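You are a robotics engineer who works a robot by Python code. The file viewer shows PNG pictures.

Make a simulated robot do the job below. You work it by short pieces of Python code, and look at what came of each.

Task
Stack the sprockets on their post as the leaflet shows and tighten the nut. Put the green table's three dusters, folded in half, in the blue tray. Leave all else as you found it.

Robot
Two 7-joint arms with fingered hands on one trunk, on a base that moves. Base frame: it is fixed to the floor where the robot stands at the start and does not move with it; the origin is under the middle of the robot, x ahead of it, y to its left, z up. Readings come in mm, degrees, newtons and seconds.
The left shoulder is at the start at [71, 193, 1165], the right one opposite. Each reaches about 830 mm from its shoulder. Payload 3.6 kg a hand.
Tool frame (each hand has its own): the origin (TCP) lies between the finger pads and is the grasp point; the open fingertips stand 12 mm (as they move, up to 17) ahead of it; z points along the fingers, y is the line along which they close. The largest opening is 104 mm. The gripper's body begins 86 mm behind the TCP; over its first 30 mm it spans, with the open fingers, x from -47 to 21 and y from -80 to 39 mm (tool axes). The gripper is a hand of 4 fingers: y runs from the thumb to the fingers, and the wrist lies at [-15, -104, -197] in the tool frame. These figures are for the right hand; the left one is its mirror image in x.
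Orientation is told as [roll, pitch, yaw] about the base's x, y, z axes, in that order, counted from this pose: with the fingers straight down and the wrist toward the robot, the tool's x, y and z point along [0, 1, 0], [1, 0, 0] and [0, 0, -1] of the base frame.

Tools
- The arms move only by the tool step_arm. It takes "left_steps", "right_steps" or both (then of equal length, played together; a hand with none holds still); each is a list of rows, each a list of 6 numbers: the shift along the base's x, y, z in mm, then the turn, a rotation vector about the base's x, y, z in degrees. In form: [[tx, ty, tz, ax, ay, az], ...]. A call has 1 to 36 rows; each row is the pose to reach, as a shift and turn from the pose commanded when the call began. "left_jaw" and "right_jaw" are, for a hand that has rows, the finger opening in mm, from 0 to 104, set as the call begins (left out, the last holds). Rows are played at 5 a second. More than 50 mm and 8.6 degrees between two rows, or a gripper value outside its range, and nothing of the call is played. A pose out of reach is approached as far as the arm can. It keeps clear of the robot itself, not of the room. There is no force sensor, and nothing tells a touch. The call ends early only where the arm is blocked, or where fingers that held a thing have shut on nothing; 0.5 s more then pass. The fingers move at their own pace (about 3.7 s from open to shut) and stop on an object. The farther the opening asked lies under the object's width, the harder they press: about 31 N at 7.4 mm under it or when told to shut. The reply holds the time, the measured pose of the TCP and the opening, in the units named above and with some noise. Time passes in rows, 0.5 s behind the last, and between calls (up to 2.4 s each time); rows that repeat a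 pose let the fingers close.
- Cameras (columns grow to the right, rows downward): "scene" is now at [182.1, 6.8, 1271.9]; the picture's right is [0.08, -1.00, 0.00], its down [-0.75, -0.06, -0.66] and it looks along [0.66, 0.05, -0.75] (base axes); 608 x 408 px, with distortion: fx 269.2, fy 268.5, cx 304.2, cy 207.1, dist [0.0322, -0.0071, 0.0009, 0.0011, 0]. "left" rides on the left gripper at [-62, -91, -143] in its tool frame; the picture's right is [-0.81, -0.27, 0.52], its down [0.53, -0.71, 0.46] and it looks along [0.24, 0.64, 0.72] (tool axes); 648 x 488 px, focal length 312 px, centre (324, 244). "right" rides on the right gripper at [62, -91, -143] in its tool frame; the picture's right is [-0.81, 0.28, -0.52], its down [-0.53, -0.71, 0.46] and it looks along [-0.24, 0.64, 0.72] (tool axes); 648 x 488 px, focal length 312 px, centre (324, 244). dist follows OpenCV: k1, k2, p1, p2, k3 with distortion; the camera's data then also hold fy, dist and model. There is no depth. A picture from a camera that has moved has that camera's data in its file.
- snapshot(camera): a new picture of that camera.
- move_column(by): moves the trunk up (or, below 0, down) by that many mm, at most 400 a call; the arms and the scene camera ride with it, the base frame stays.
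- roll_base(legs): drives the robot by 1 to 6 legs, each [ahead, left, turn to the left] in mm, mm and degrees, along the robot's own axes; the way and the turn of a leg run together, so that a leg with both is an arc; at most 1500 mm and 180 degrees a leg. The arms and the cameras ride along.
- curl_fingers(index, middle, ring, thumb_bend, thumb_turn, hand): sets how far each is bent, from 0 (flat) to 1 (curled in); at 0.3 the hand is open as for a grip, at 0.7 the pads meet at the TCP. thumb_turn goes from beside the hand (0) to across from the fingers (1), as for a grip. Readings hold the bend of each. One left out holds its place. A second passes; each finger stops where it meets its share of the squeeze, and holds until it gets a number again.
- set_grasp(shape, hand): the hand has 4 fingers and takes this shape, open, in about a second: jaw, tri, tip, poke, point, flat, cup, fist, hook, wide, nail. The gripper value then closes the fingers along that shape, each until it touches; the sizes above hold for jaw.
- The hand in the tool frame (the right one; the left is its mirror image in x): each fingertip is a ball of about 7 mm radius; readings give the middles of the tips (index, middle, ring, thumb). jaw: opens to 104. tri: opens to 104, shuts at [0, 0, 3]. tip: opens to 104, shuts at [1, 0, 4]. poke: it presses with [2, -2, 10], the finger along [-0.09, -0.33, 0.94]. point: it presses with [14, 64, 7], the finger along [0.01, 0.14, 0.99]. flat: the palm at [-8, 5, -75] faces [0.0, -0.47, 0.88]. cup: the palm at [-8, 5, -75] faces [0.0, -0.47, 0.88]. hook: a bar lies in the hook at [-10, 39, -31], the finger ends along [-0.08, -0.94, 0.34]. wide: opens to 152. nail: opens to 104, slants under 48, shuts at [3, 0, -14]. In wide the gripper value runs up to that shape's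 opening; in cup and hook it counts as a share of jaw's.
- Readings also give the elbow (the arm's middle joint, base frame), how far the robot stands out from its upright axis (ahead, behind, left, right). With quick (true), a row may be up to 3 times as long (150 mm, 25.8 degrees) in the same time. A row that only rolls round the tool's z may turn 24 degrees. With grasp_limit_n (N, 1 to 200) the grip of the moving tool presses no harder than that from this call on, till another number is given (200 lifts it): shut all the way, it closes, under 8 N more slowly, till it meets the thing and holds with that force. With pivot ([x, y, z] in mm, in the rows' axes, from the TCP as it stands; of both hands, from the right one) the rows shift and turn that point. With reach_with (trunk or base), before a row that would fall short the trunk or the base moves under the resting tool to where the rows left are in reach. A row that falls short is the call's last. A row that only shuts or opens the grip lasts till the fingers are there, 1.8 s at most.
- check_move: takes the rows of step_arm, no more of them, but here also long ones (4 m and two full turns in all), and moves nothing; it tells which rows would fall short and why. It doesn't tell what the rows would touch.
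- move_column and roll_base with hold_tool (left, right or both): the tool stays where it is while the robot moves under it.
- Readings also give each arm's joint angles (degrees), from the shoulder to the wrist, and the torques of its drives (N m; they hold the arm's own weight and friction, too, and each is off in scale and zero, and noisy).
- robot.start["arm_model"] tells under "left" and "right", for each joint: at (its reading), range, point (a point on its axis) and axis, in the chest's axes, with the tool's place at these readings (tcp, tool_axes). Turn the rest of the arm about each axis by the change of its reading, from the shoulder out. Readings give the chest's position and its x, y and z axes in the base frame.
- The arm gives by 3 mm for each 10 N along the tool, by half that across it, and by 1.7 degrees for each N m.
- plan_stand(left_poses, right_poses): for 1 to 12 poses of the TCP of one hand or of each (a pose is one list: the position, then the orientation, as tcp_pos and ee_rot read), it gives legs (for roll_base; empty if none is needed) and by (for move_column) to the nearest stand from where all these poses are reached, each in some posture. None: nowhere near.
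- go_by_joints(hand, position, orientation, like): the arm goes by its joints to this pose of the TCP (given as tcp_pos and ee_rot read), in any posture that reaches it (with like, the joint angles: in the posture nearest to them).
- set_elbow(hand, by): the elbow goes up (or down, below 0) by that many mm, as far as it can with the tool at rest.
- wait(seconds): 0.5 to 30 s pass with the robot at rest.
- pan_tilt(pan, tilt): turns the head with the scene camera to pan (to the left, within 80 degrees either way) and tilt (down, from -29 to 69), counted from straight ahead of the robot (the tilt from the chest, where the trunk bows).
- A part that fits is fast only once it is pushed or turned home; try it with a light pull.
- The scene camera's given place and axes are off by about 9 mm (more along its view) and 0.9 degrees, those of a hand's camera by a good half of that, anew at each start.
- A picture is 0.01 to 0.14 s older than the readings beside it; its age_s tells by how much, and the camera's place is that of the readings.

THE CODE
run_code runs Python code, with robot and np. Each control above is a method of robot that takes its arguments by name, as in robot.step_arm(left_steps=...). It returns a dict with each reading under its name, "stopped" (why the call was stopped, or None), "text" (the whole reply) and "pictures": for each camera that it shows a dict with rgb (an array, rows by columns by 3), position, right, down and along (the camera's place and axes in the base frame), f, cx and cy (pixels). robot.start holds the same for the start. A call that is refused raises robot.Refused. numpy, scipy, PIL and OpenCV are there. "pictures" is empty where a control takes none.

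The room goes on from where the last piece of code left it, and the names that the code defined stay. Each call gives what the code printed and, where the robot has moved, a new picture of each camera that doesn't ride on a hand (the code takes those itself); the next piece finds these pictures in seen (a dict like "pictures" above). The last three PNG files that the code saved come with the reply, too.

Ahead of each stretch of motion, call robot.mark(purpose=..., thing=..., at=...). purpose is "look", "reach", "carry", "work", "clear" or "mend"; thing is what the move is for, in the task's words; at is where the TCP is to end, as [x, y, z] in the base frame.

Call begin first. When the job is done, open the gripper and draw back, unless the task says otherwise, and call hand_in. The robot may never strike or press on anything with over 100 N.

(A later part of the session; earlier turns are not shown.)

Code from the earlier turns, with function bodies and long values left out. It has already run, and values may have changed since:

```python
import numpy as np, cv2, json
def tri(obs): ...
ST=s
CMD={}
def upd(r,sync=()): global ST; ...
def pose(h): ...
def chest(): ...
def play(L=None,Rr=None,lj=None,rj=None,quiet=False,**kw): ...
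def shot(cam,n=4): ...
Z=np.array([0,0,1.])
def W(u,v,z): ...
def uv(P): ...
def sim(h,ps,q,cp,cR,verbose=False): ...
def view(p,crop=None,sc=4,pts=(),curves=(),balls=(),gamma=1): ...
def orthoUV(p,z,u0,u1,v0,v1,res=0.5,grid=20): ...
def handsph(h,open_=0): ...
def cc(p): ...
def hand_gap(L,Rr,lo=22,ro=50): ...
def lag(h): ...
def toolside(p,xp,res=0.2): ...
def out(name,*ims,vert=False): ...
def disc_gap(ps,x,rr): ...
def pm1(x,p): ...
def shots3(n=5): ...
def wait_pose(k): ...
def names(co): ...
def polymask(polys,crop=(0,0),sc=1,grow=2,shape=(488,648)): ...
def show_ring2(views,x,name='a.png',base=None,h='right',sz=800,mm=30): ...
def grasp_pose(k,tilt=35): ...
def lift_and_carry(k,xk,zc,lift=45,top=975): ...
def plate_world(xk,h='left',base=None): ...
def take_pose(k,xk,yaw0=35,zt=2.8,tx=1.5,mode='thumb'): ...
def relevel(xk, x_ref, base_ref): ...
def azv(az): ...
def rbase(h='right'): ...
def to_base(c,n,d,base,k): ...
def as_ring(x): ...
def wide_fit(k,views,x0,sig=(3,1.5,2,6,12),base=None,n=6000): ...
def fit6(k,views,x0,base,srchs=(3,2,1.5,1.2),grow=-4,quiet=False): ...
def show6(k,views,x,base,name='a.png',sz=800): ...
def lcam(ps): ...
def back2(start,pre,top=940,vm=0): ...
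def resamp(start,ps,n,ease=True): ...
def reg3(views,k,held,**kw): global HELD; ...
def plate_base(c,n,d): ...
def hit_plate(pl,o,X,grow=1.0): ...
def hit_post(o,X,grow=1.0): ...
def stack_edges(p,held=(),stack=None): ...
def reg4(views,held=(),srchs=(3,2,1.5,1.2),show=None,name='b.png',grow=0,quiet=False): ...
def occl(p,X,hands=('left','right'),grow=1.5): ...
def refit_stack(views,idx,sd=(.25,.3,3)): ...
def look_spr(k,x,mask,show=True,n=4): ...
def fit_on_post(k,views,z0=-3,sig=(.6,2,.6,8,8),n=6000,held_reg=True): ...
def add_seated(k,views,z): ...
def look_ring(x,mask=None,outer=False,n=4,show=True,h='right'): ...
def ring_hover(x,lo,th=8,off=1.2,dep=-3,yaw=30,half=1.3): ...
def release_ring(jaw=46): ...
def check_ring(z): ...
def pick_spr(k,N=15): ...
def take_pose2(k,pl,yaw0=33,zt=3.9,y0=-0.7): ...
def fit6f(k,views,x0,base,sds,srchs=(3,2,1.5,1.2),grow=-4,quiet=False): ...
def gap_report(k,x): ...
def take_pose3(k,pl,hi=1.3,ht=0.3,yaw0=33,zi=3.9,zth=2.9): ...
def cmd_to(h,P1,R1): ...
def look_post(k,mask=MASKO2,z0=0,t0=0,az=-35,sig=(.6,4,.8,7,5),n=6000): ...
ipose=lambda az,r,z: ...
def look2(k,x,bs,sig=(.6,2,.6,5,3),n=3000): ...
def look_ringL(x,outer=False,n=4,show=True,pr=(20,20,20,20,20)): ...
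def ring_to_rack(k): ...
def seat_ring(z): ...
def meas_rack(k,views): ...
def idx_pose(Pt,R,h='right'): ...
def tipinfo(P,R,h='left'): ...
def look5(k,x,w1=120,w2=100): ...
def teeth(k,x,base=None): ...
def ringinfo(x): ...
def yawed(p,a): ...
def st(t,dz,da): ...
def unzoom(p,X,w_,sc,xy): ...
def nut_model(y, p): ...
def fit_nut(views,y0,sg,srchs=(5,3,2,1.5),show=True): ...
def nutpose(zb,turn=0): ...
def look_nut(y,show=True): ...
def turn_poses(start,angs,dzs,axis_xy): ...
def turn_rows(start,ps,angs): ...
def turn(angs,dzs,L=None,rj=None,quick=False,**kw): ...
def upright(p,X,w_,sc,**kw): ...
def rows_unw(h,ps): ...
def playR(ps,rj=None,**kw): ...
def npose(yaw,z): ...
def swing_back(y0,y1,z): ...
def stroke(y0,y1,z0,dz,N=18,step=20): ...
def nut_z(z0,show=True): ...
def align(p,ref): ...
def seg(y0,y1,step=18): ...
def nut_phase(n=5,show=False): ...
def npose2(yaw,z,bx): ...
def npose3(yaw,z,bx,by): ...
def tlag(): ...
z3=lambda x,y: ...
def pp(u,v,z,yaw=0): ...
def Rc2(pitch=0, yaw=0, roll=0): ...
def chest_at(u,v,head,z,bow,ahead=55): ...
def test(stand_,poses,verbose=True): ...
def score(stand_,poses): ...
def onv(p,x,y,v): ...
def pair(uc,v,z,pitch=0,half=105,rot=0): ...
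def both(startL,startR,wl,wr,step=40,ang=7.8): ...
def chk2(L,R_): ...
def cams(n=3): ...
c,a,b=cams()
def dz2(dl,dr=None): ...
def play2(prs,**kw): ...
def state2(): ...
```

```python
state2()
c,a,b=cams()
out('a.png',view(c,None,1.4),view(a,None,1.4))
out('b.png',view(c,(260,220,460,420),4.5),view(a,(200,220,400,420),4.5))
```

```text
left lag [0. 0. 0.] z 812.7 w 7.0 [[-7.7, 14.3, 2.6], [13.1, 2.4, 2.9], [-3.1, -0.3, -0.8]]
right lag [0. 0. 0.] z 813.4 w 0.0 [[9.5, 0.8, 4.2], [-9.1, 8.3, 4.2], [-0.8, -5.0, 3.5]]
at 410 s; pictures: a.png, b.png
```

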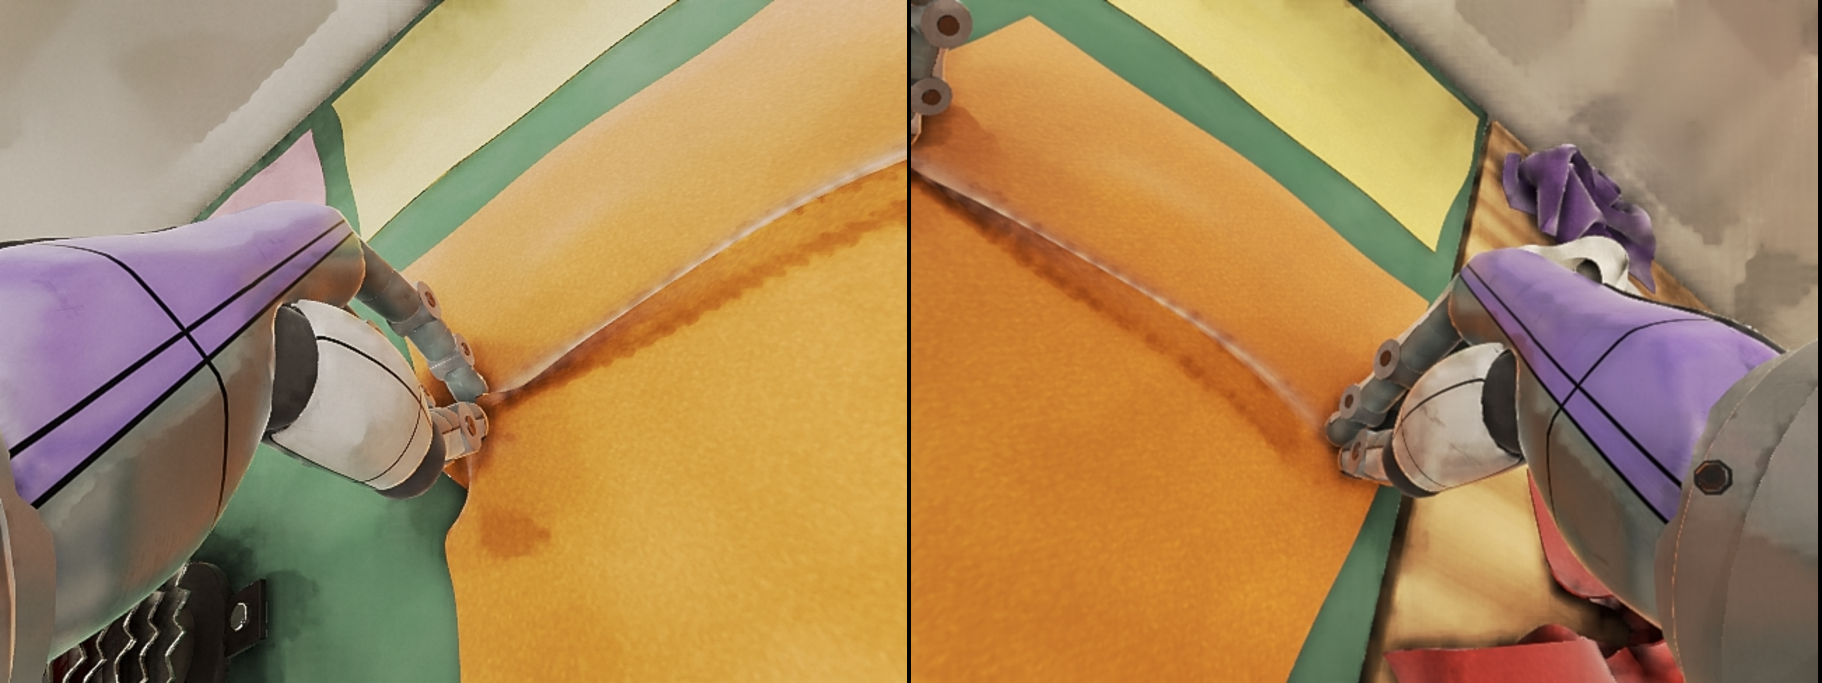

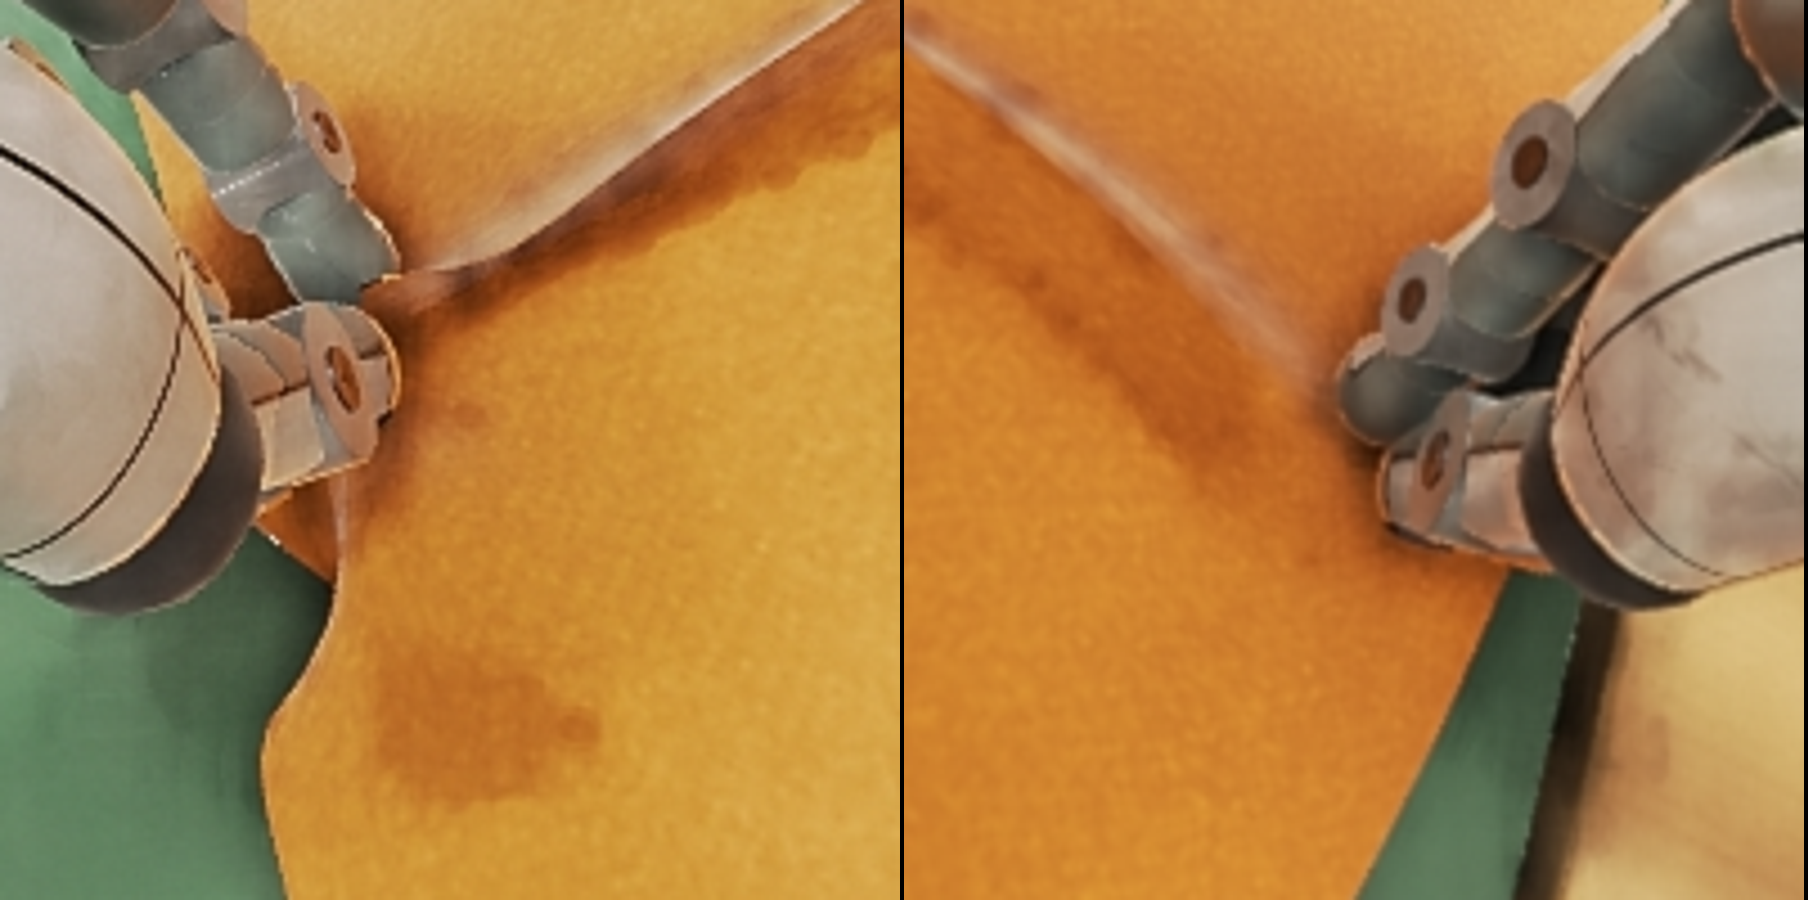

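```python
out('a.png',orthoUV(cc(c),801,990,1300,-80,180,res=.5,grid=25),orthoUV(cc(a),801,990,1300,-80,180,res=.5,grid=25),orthoUV(cc(b),801,990,1300,-80,180,res=.5,grid=25))
print(ST['text'][:100]);print(robot.start['text'][:300])
```

```text
time: 410.1
left_tcp_pos: [1037.1, -125.2, 812.7]
left_ee_rot: [0.1, -0.3, 80.8]
left_gripper_width:
time: 0.0
left_tcp_pos: [483.6, 226.1, 1032.0]
left_ee_rot: [0.1, 0.0, -0.1]
left_gripper_width: 103.7
left_shape: jaw
left_bend: [0.3, 0.3, 0.3, 0.3, 0.97]
left_fingertips: [[-5.8, 58.4, 2.7], [10.6, 58.2, 4.5], [28.5, 60.6, 0.1], [0.2, -58.8, 1.7]]
left_joint angles: [72.4, 40.1, -15.1, 127.5, 45.
at 410 s; pictures: a.png
```

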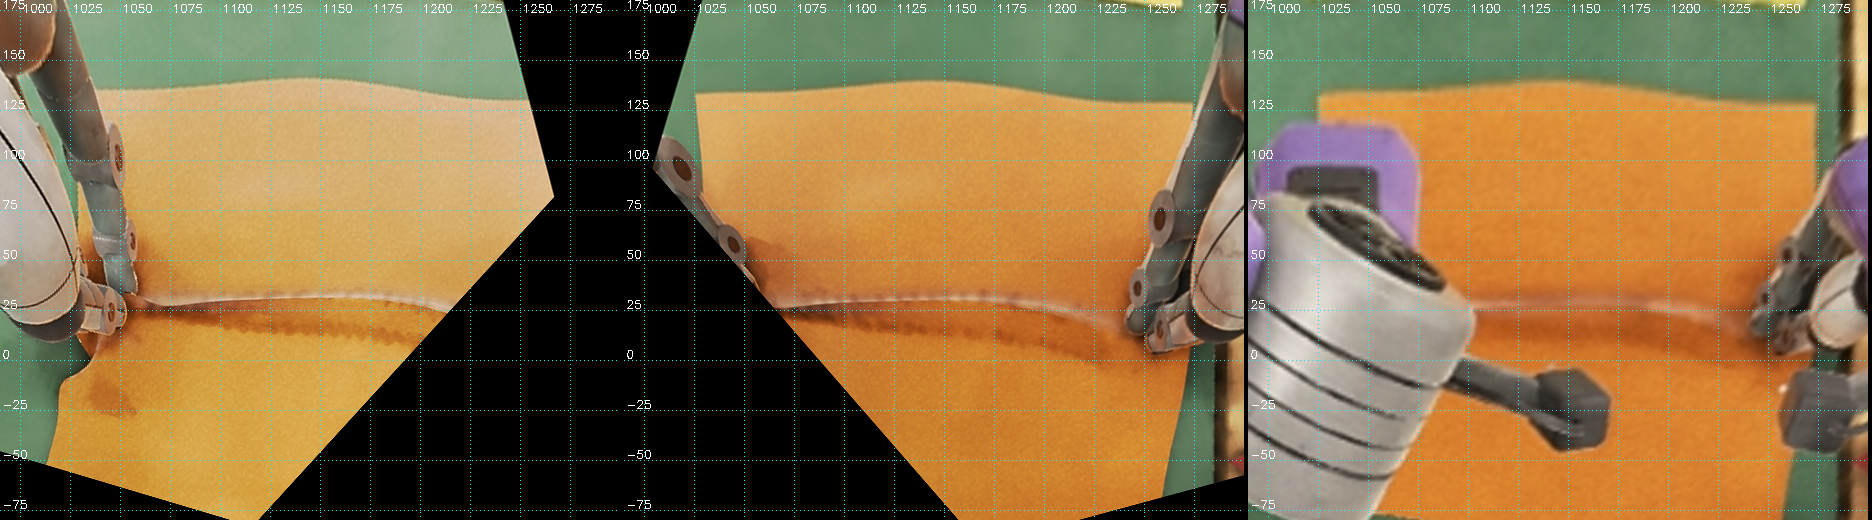

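```python
robot.mark(purpose='carry',thing='orange duster',at=(CMD['right'][0]+Z*25).round(1).tolist())
play2([dz2(Z*z_) for z_ in (5,14,25)],quiet=True);state2()
c,a,b=cams()
out('a.png',view(c,None,1.4),view(a,None,1.4))
out('b.png',view(c,(260,220,460,420),4.5),view(a,(200,220,400,420),4.5))
```

```text
left lag [-0.3  0.6  0. ] z 837.7 w 4.3 [[-8.1, 13.1, 2.3], [6.9, 3.7, 3.5], [-5.3, -1.5, 0.4]]
right lag [ 0.   0.7 -1.1] z 837.3 w 0.0 [[8.7, 1.1, 3.8], [-7.2, 3.5, 5.8], [0.0, -1.3, 2.5]]
at 411 s; pictures: scene, a.png, b.png
```

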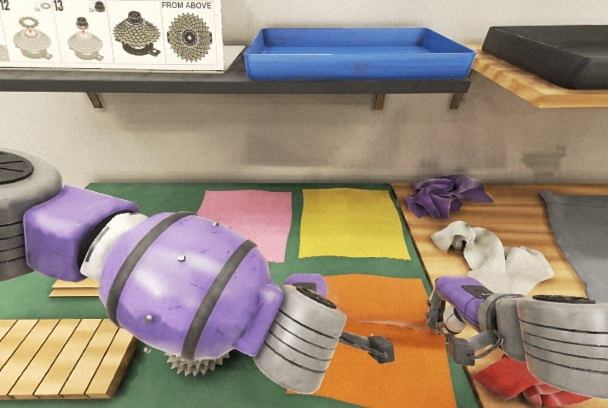

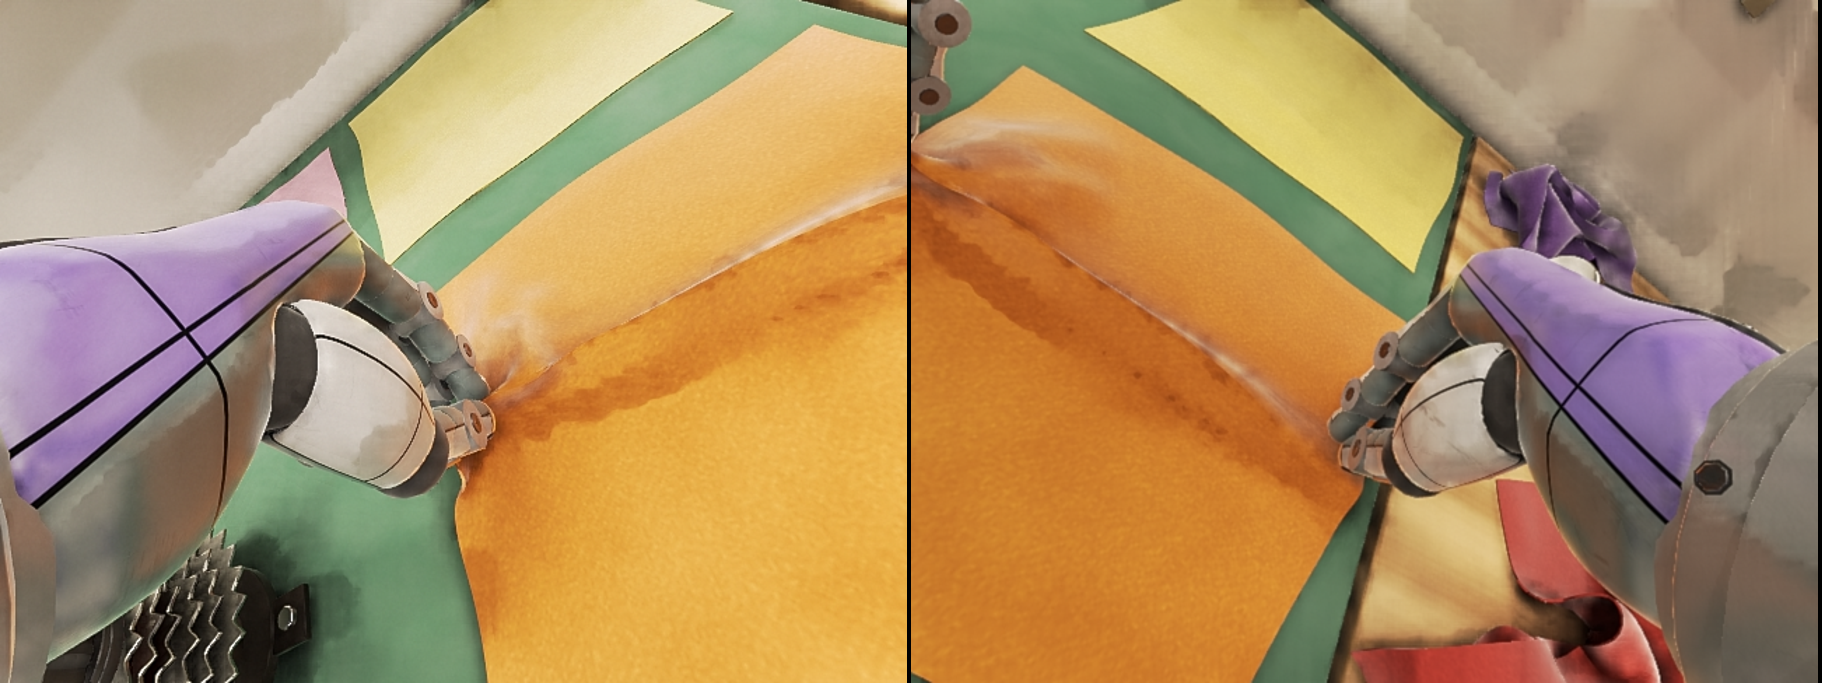

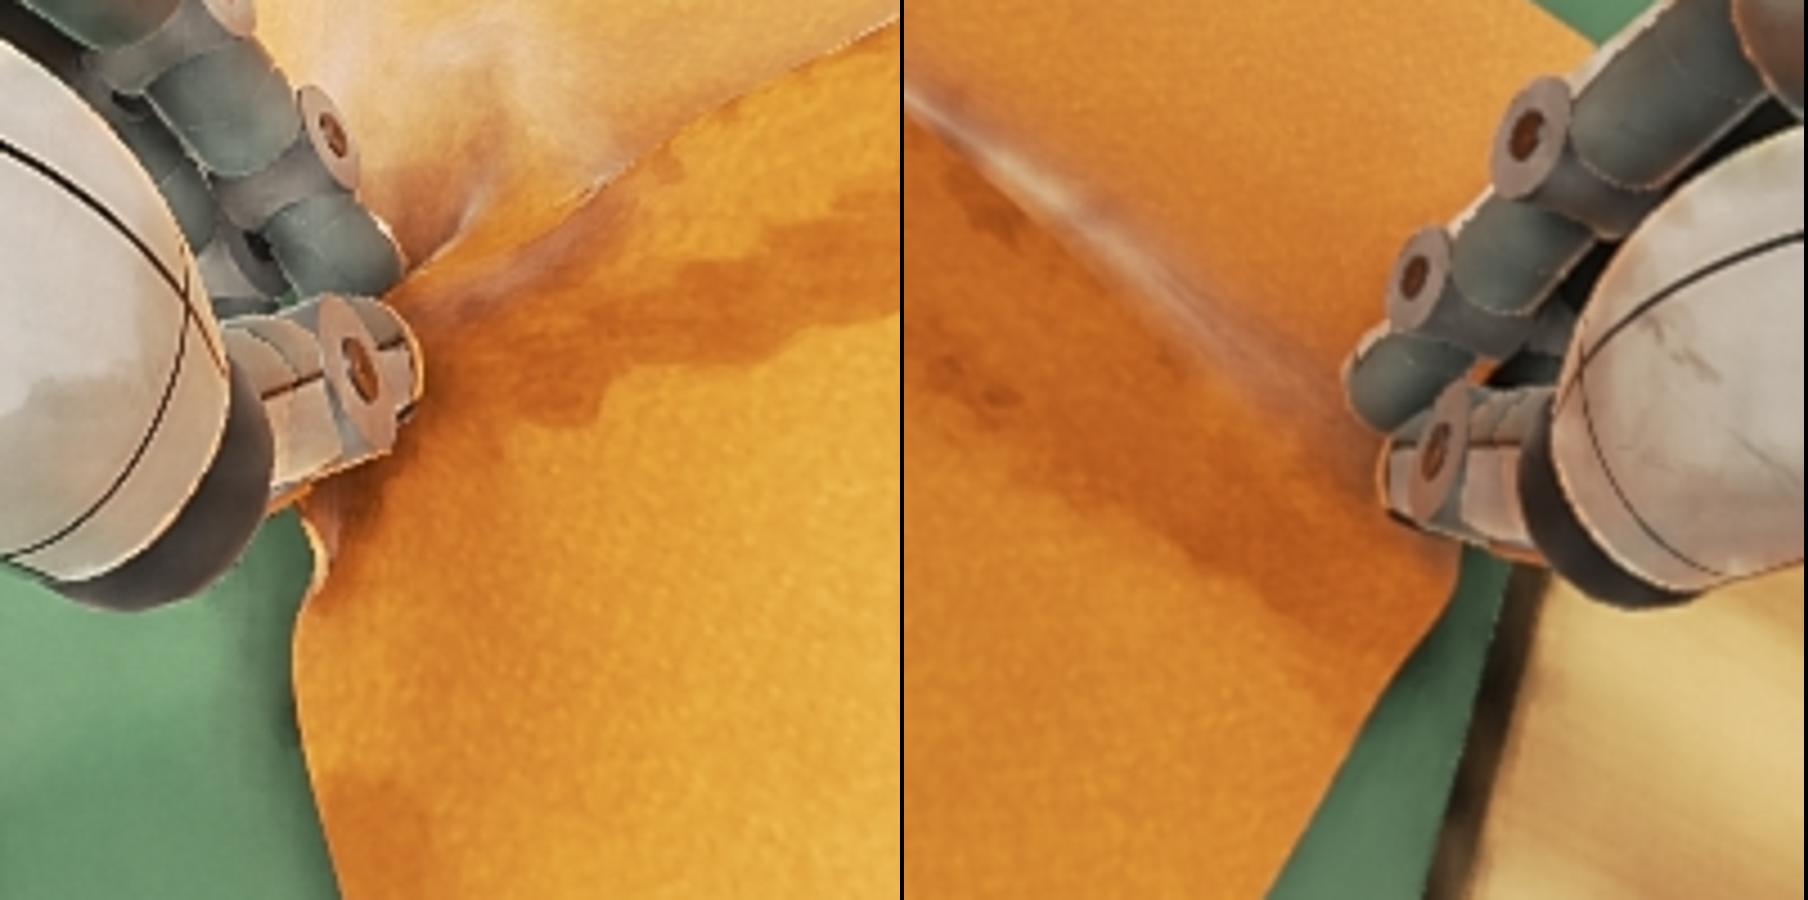

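```python
robot.mark(purpose='look',thing='orange duster',at=ST['right_tcp_pos'])
upd(robot.pan_tilt(pan=0,tilt=49))
b=shot('scene',5)
out('a.png',orthoUV(cc(b),801,990,1300,-135,180,res=.45,grid=25),orthoUV(cc(a),801,990,1300,-135,180,res=.45,grid=25))
```

```text
at 413 s; pictures: scene, a.png
```

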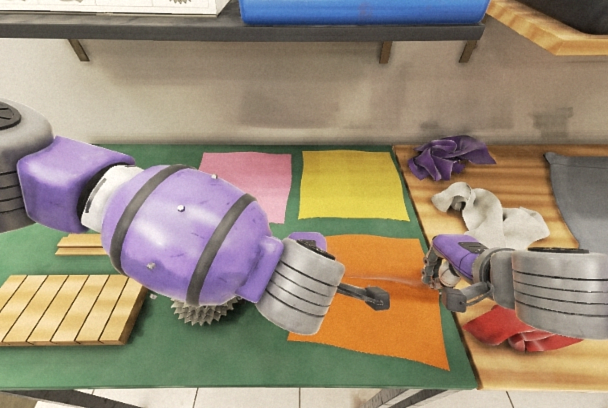

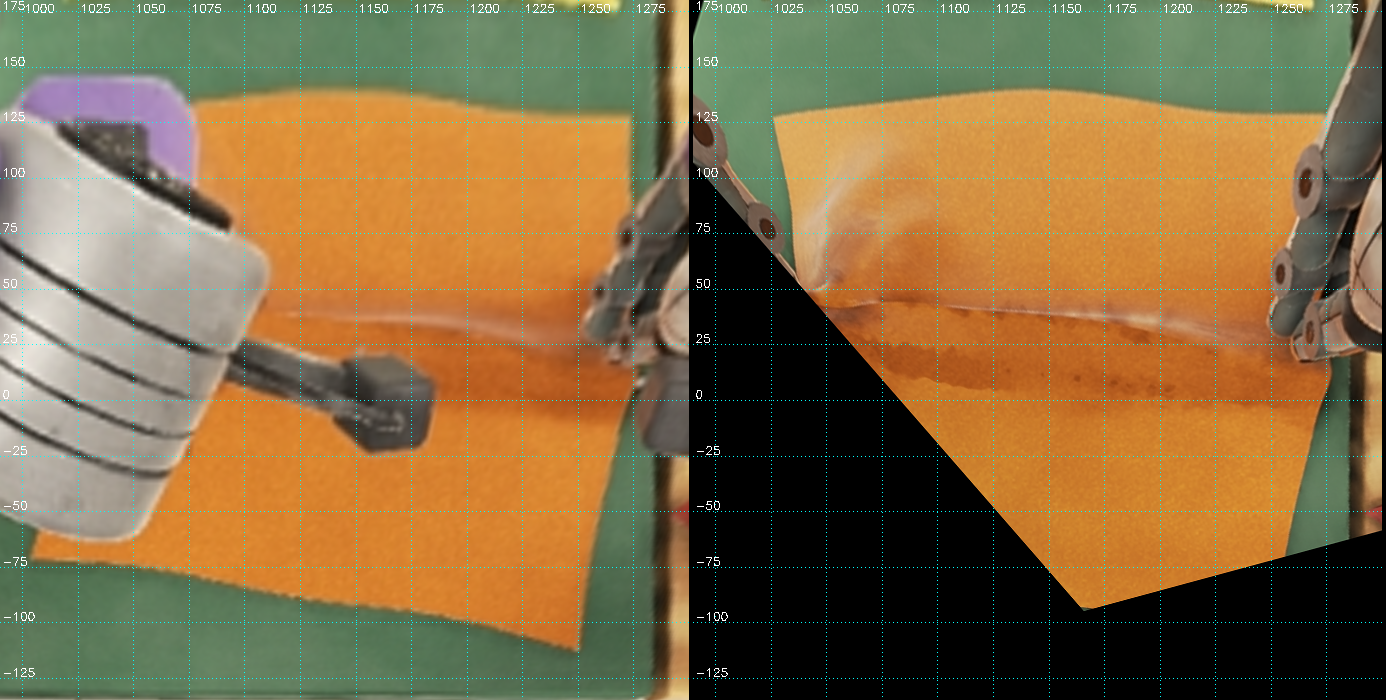

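```python
RR=Rc2(0,-4)
gp=lambda z_:(W(1248,9,z_),RR)
robot.mark(purpose='mend',thing='orange duster',at=gp(812)[0].round(1).tolist())
play(Rr=[gp(837)],rj=58,quiet=True)
play(Rr=[gp(836),gp(830),gp(820),gp(813),gp(810),gp(808.3)],quiet=True);state2()
a0=shot('right',3)
play(Rr=[gp(808.3)],rj=24,grasp_limit_n=200,quiet=True);state2()
a=shot('right',3);b=shot('scene',3)
out('a.png',view(a0,(100,150,450,488),2.5),view(a,(100,150,450,488),2.5))
out('b.png',orthoUV(cc(b),801,990,1300,-135,180,res=.45,grid=25))
```

```text
left lag [-0.5  0.  -0.5] z 837.2 w 4.3 [[-8.1, 13.1, 2.3], [6.9, 3.7, 3.5], [-5.3, -1.5, 0.4]]
right lag [0.  1.9 3.9] z 812.2 w 57.3 [[8.7, 36.9, 3.8], [-8.7, 36.3, 2.8], [0.4, -37.0, 2.8]]
left lag [-0.3  0.1 -0.2] z 837.5 w 4.3 [[-8.1, 13.1, 2.3], [6.9, 3.7, 3.5], [-5.3, -1.5, 0.4]]
right lag [0.6 2.1 1.8] z 810.1 w 18.7 [[7.3, 10.8, 2.6], [-10.4, 12.2, 0.7], [1.7, -2.4, -3.0]]
at 416 s; pictures: scene, a.png, b.png
```

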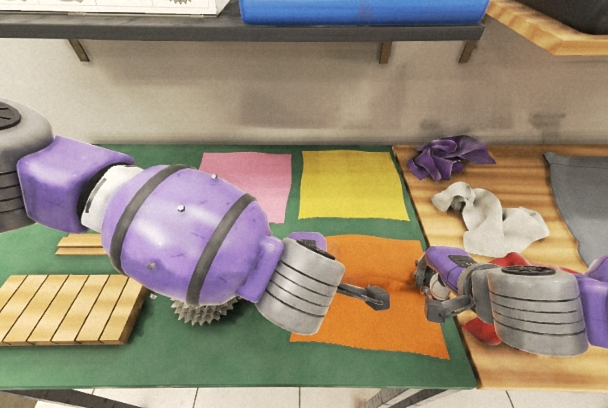

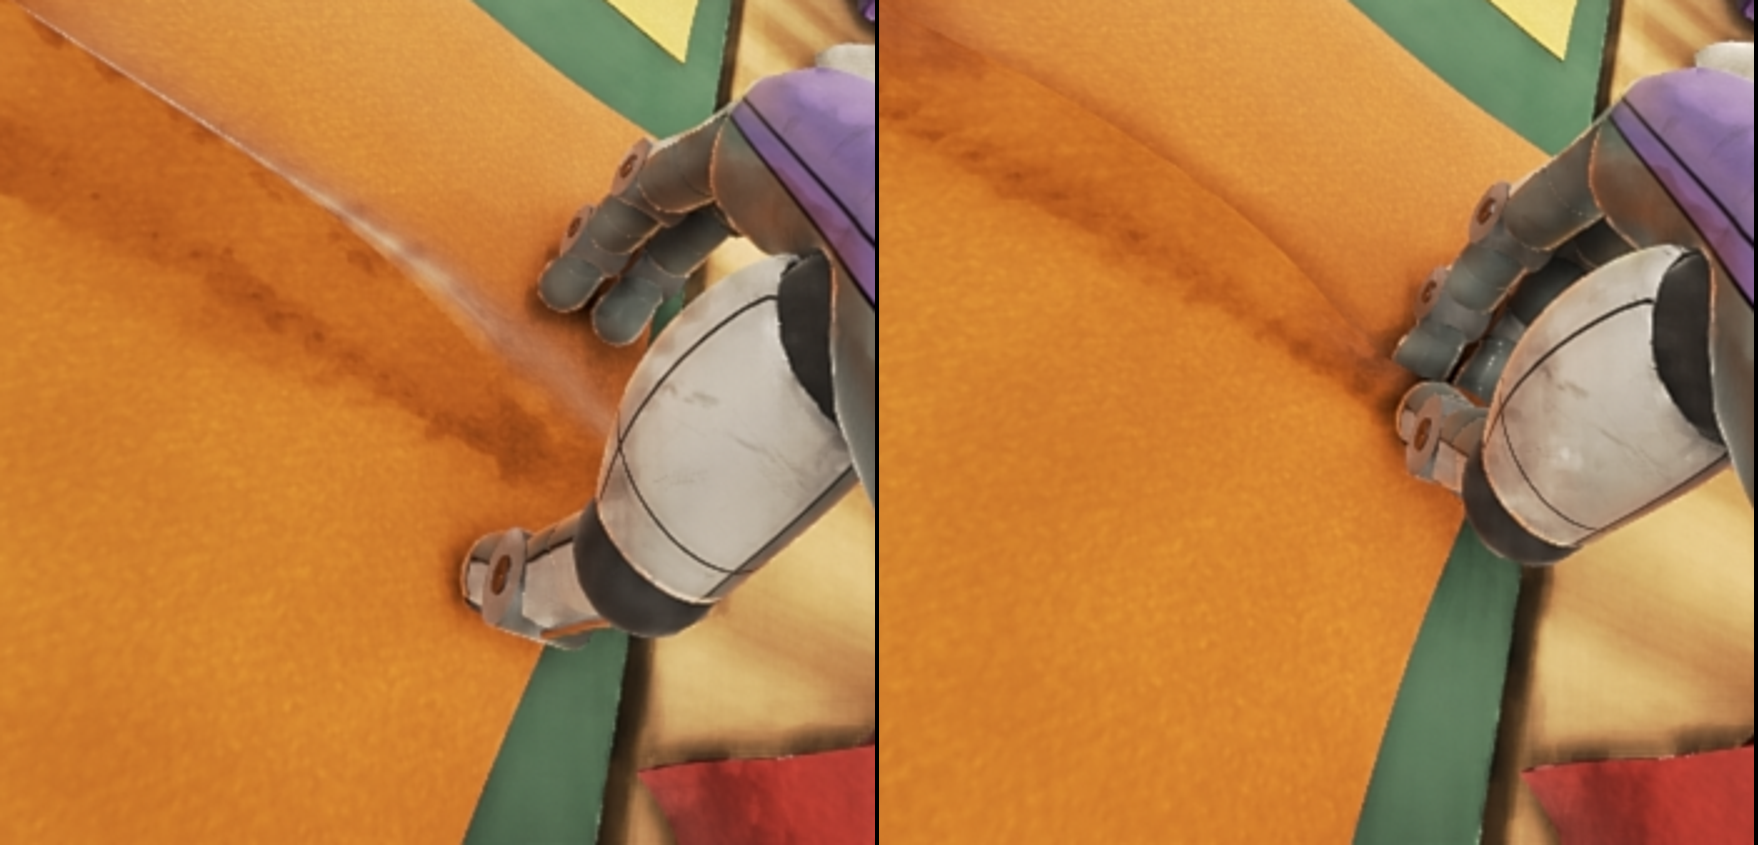

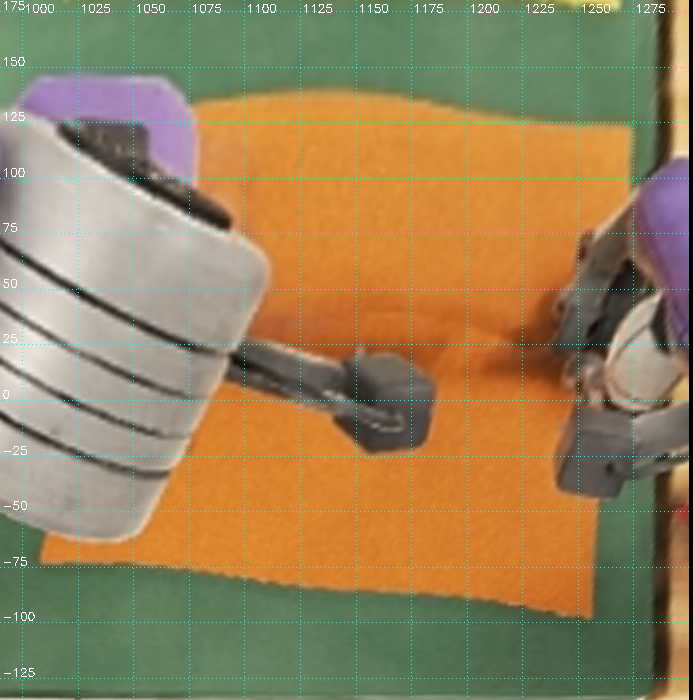

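```python
robot.mark(purpose='carry',thing='orange duster',at=gp(838)[0].round(1).tolist())
try:
    play(Rr=[gp(808.8)],rj=0,grasp_limit_n=20,quiet=True)
except RuntimeError as e: print(e)
state2()
play(Rr=[gp(812),gp(818),gp(828),gp(838)],quiet=True);state2()
c,a,b=cams()
out('a.png',view(c,(200,150,550,488),2.5),view(a,(100,150,450,488),2.5))
```

```text
left lag [-0.5  0.2 -0.5] z 837.2 w 4.3 [[-8.1, 13.1, 2.3], [6.9, 3.7, 3.5], [-5.3, -1.5, 0.4]]
right lag [0.3 3.7 2.8] z 811.6 w 9.4 [[6.6, 7.7, 3.4], [-8.6, 9.1, 1.8], [1.2, -6.0, -0.1]]
left lag [-0.4  0.5 -0.4] z 837.3 w 4.3 [[-8.1, 13.1, 2.3], [6.9, 3.7, 3.5], [-5.3, -1.5, 0.4]]
right lag [ 0.3  0.3 -1.1] z 836.9 w 3.5 [[9.1, 6.8, 3.9], [-8.6, 5.1, 2.3], [3.2, -4.9, 0.5]]
at 418 s; pictures: scene, a.png
```

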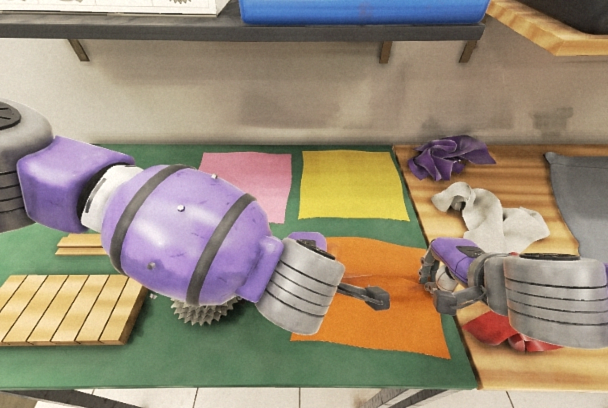

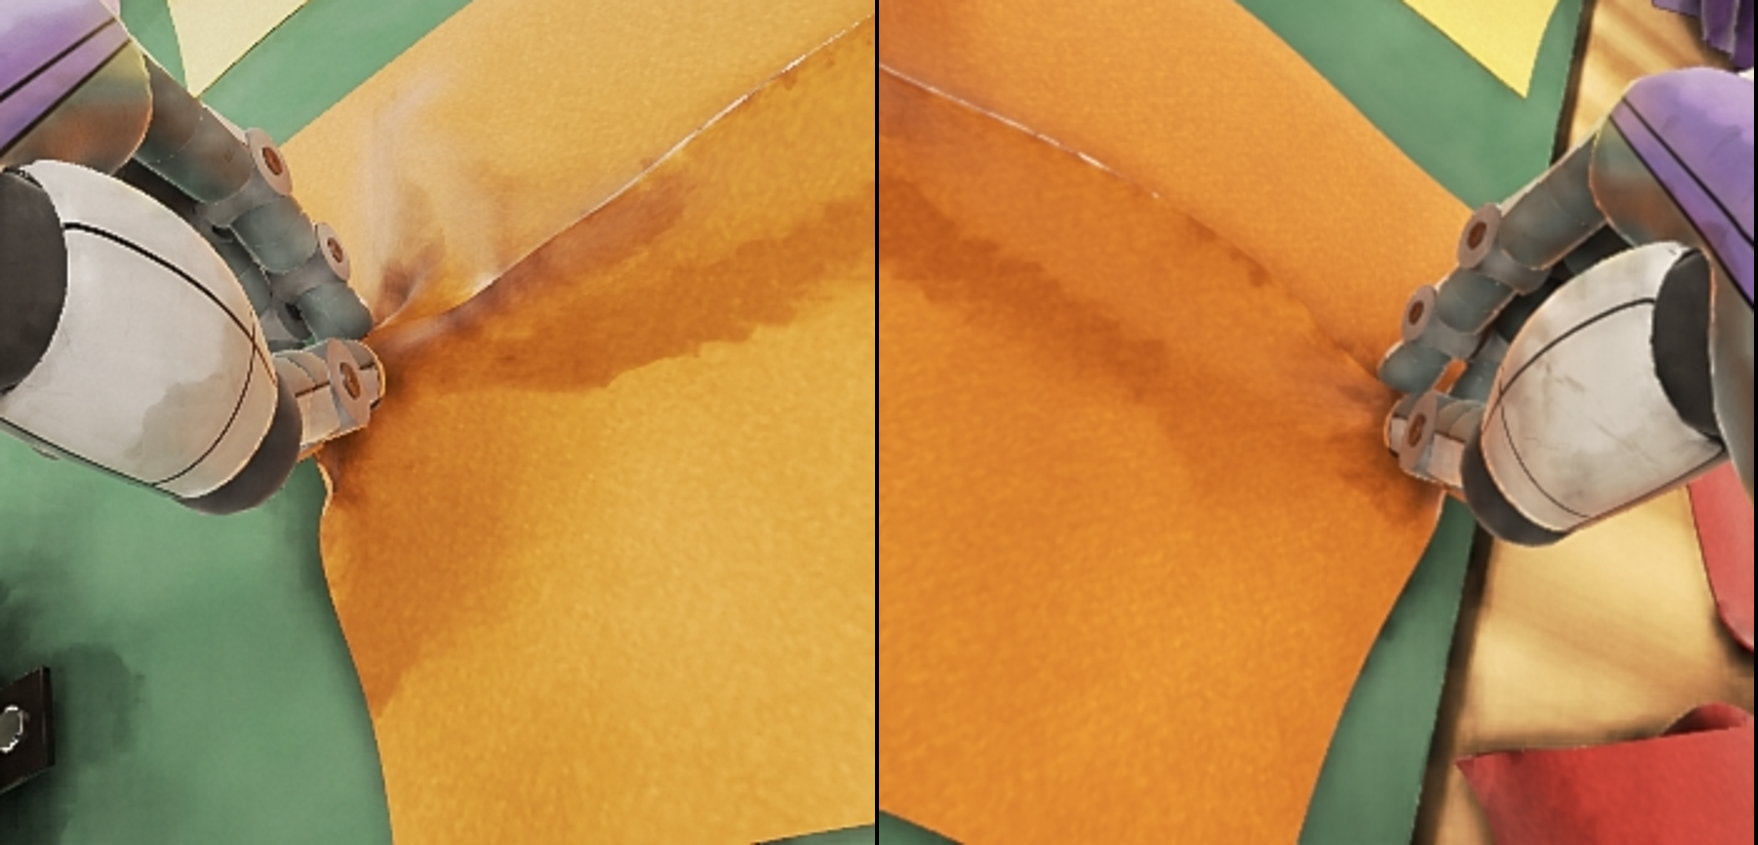

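```python
TL,TR=pair(1146,40,965,10,102.5,0)
L,R_=both(CMD['left'],CMD['right'],[(W(1044,21,900),Rc2(3)),TL],[(W(1248,16,900),Rc2(3,-1)),TR],step=18)
hand_gap(L,R_,5,5);assert chk2(L,R_)
robot.mark(purpose='carry',thing='orange duster',at=TR[0].round(1).tolist())
play(L=L,Rr=R_);state2()
c,a,b=cams()
out('a.png',view(c,None,1.4),view(a,None,1.4))
```

```text
hand gap 20
right hand would fall short: row 3, 4, 5, 6, 7, 8 (row 3: joint 4 at its end (1 is at the shoulder); short by 9.0 mm and 1.0 degrees; the last pose is in reach with the trunk moved by 50.0 mm; with reach_with the robot looks for a place from which the rows are in reach)
Traceback (most recent call last):
  File "code264", line 3, in <module>
    hand_gap(L,R_,5,5);assert chk2(L,R_)
                              ~~~~^^^^^^
AssertionError
at 418 s; pictures: scene
```

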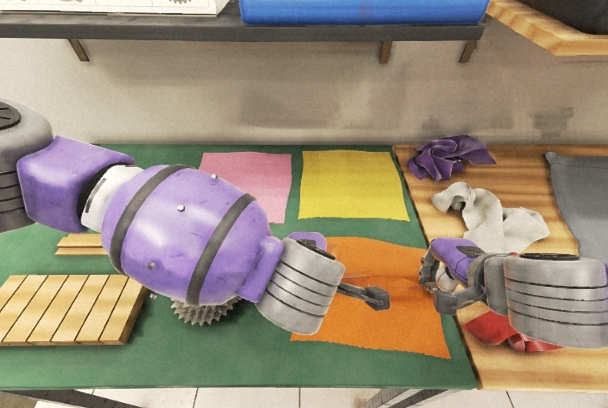

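```python
TL,TR=pair(1144,112,975,5,102.5,0)
L,R_=both(CMD['left'],CMD['right'],[(W(1044,48,885),Rc2(0)),TL],[(W(1248,44,885),Rc2(0,-2)),TR],step=20)
hand_gap(L,R_,5,5);assert chk2(L,R_)
robot.mark(purpose='carry',thing='orange duster',at=TR[0].round(1).tolist())
play(L=L,Rr=R_);state2()
c,a,b=cams()
out('a.png',view(c,None,1.4),view(a,None,1.4))
```

```text
hand gap 20
every row is in reach
t 420.6 stopped None base [968.2, -528.6, 82.0] chest [979.7, -476.7, 1176.4]
left [1047.2, -33.7, 974.8] [0.1, -5.0, 81.8] w 4.3 q [127.9, 24.2, -101.0, 118.1, 52.3, -84.1, 98.6] elb [731.0, -128.0, 1211.0]
right [1249.7, -62.1, 974.3] [0.2, -5.2, 81.9] w 0.4 q [134.2, 65.5, -109.5, 129.3, -128.8, 65.8, -105.4] elb [1464.0, -374.0, 1200.0]
left lag [ 0.2  0.4 -0.2] z 974.8 w 4.3 [[-8.1, 13.1, 2.3], [6.9, 3.7, 3.5], [-5.3, -1.5, 0.4]]
right lag [-0.3  0.4 -0.7] z 974.3 w 0.4 [[10.1, 5.6, 5.7], [-10.0, 1.5, 0.9], [1.8, -5.6, 1.1]]
at 421 s; pictures: scene, a.png
```

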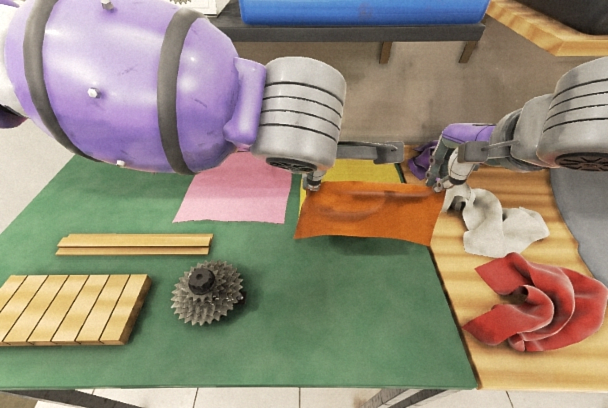

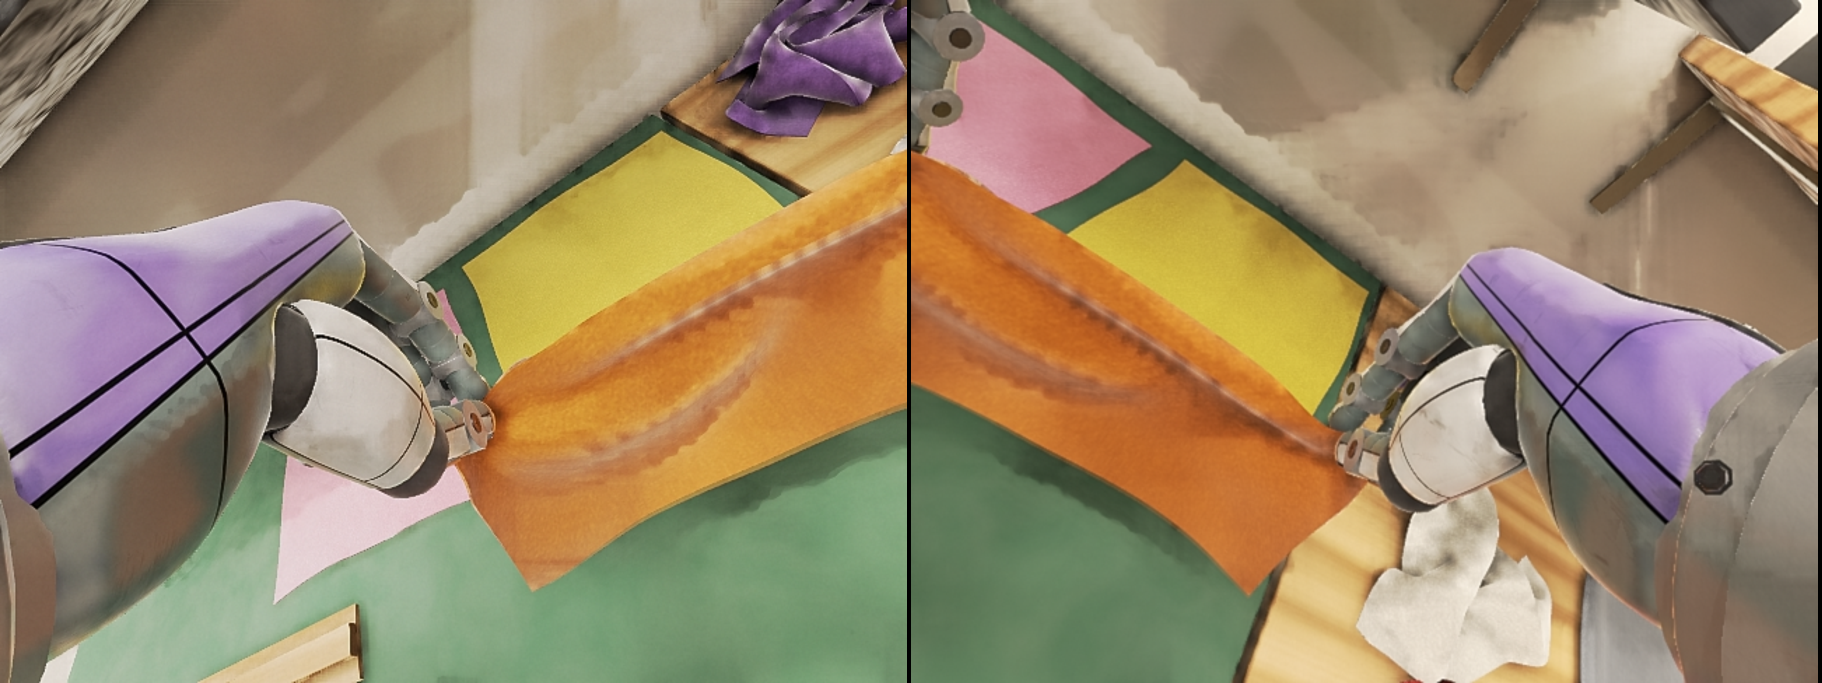

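```python
zz=lambda x,y,s:((x+.5)/s-.5,(y+.5)/s-.5)
for nm,p,q,qs in (('L',c,(533,591),(295,238.5)),('R',a,(338,597),(431,247))):
    X_,e_=tri([(cc(p),)+zz(*q,1.4),(cc(b),)+qs]);print(nm,uv(X_).round(0),e_)
out('b.png',view(b,(270,150,490,280),7))
```

```text
L [1015.   75.  879.] [1.6, 1.6]
R [1262.   71.  856.] [1.4, 1.4]
at 421 s; pictures: b.png
```

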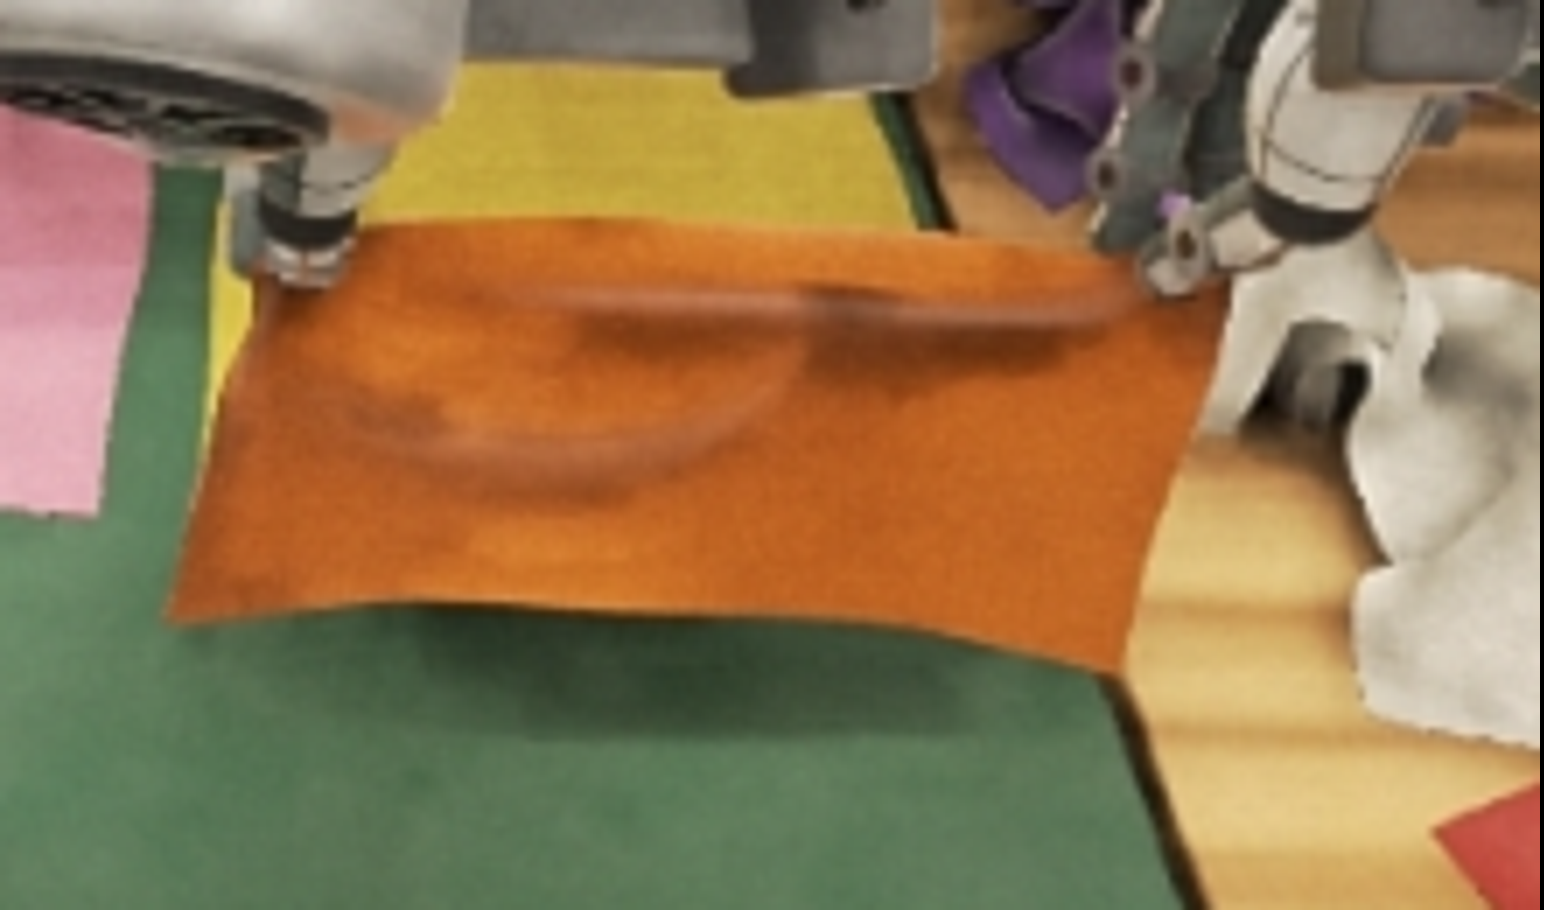

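```python
def box_d(C,lo,hi):
    q=uv(C);return np.linalg.norm(np.maximum(np.maximum(np.array(lo)-q,q-np.array(hi)),0),axis=-1)
def leaf_d(C): # leaning sheet: bottom (v266,z1160) to top (v~345,z1480), u 460..908
    q=uv(C);t=np.clip(((q[...,1]-266)*79+(q[...,2]-1160)*320)/(79**2+320**2),0,1)
    return np.sqrt((q[...,1]-266-79*t)**2+(q[...,2]-1160-320*t)**2+np.maximum(np.maximum(460-q[...,0],q[...,0]-908),0)**2)
def shelf_clear(h,ps,op=5,q0=None):
    sp=handsph(h,op);sp=sp[[i for i in range(len(sp)) if i not in (10,11)]]
    q,worst,mm,qs,el=sim(h,ps,ST[h+'_joint angles'] if q0 is None else q0,*chest());m=np.full(4,999.)
    for (P,R),e in zip(ps,el):
        C=sp[:,:3]@R.T+P;wr=C[-2];F=np.array([wr+(e-wr)*t for t in np.linspace(.15,1,8)]);C=np.vstack([C,F]);rr=np.r_[sp[:,3],np.full(8,62.)]
        walls=[((947,236,1160),(1275,243,1194)),((947,445,1160),(1275,452,1194)),((945,238,1160),(952,450,1194)),((1270,238,1160),(1277,450,1194))]
        m=np.minimum(m,[(box_d(C,(455,228,1141),(1280,470,1160))-rr).min(),min((box_d(C,*w)-rr).min() for w in walls),(leaf_d(C)-rr).min(),(box_d(C,(1335,225,1135),(2200,470,1215))-rr).min()])
    print(h,'worst %.1f margin %.0f q'%(worst,mm),q.round(0),'| shelf %.0f rim %.0f leaflet %.0f next shelf %.0f'%tuple(m));return q
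def pairpath(wps,half,step=40,ang=7.8,start=None):
    prs=[pair(*w[:4],half) if len(w)==4 else pair(*w[:4],half,w[4]) for w in wps]
    sL,sR=start or (CMD['left'],CMD['right'])
    return both(sL,sR,[p[0] for p in prs],[p[1] for p in prs],step,ang)
L,R_=pairpath([(1135,158,1070,15),(1122,165,1210,30),(1113,185,1335,40)],104)
print(len(L));hand_gap(L,R_,5,5);shelf_clear('left',L);shelf_clear('right',R_);chk2(L,R_)
for nm,wps in (('far end',[(1113,185,1335,40),(1113,270,1290,36),(1113,340,1235,28),(1113,400,1180,20)]),('near end',[(1113,185,1335,40),(1113,330,1335,42),(1113,420,1295,42),(1113,340,1220,32),(1113,295,1182,22)])):
    L2,R2=pairpath(wps[1:],104,start=(L[-1],R_[-1]));print(nm);shelf_clear('left',L+L2,20);shelf_clear('right',R_+R2,20);chk2(L+L2,R_+R2)
```

```text
10
hand gap 26
left worst 0.0 margin 14 q [156.  28. -87. 104.  53. -83.  77.] | shelf 42 rim 50 leaflet 116 next shelf 280
right worst 0.0 margin 10 q [ 160.   53.  -91.  111. -122.   71. -116.] | shelf 42 rim 50 leaflet 314 next shelf 72
every row is in reach
far end
left worst 0.1 margin 14 q [135.  -1. -90.  29.  67. -56.  37.] | shelf 3 rim 17 leaflet 51 next shelf 245
right worst 0.1 margin 10 q [ 137.   22.  -96.   46. -104.   51. -150.] | shelf 3 rim 17 leaflet 221 next shelf 69
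every row is in reach
near end
left worst 0.1 margin 14 q [139.  21. -92.  81.  56. -70.  67.] | shelf 4 rim -3 leaflet 52 next shelf 250
right worst 0.1 margin 10 q [ 143.   42.  -98.   89. -117.   60. -124.] | shelf 4 rim -3 leaflet 225 next shelf 69
every row is in reach
at 422 s; pictures: scene
```

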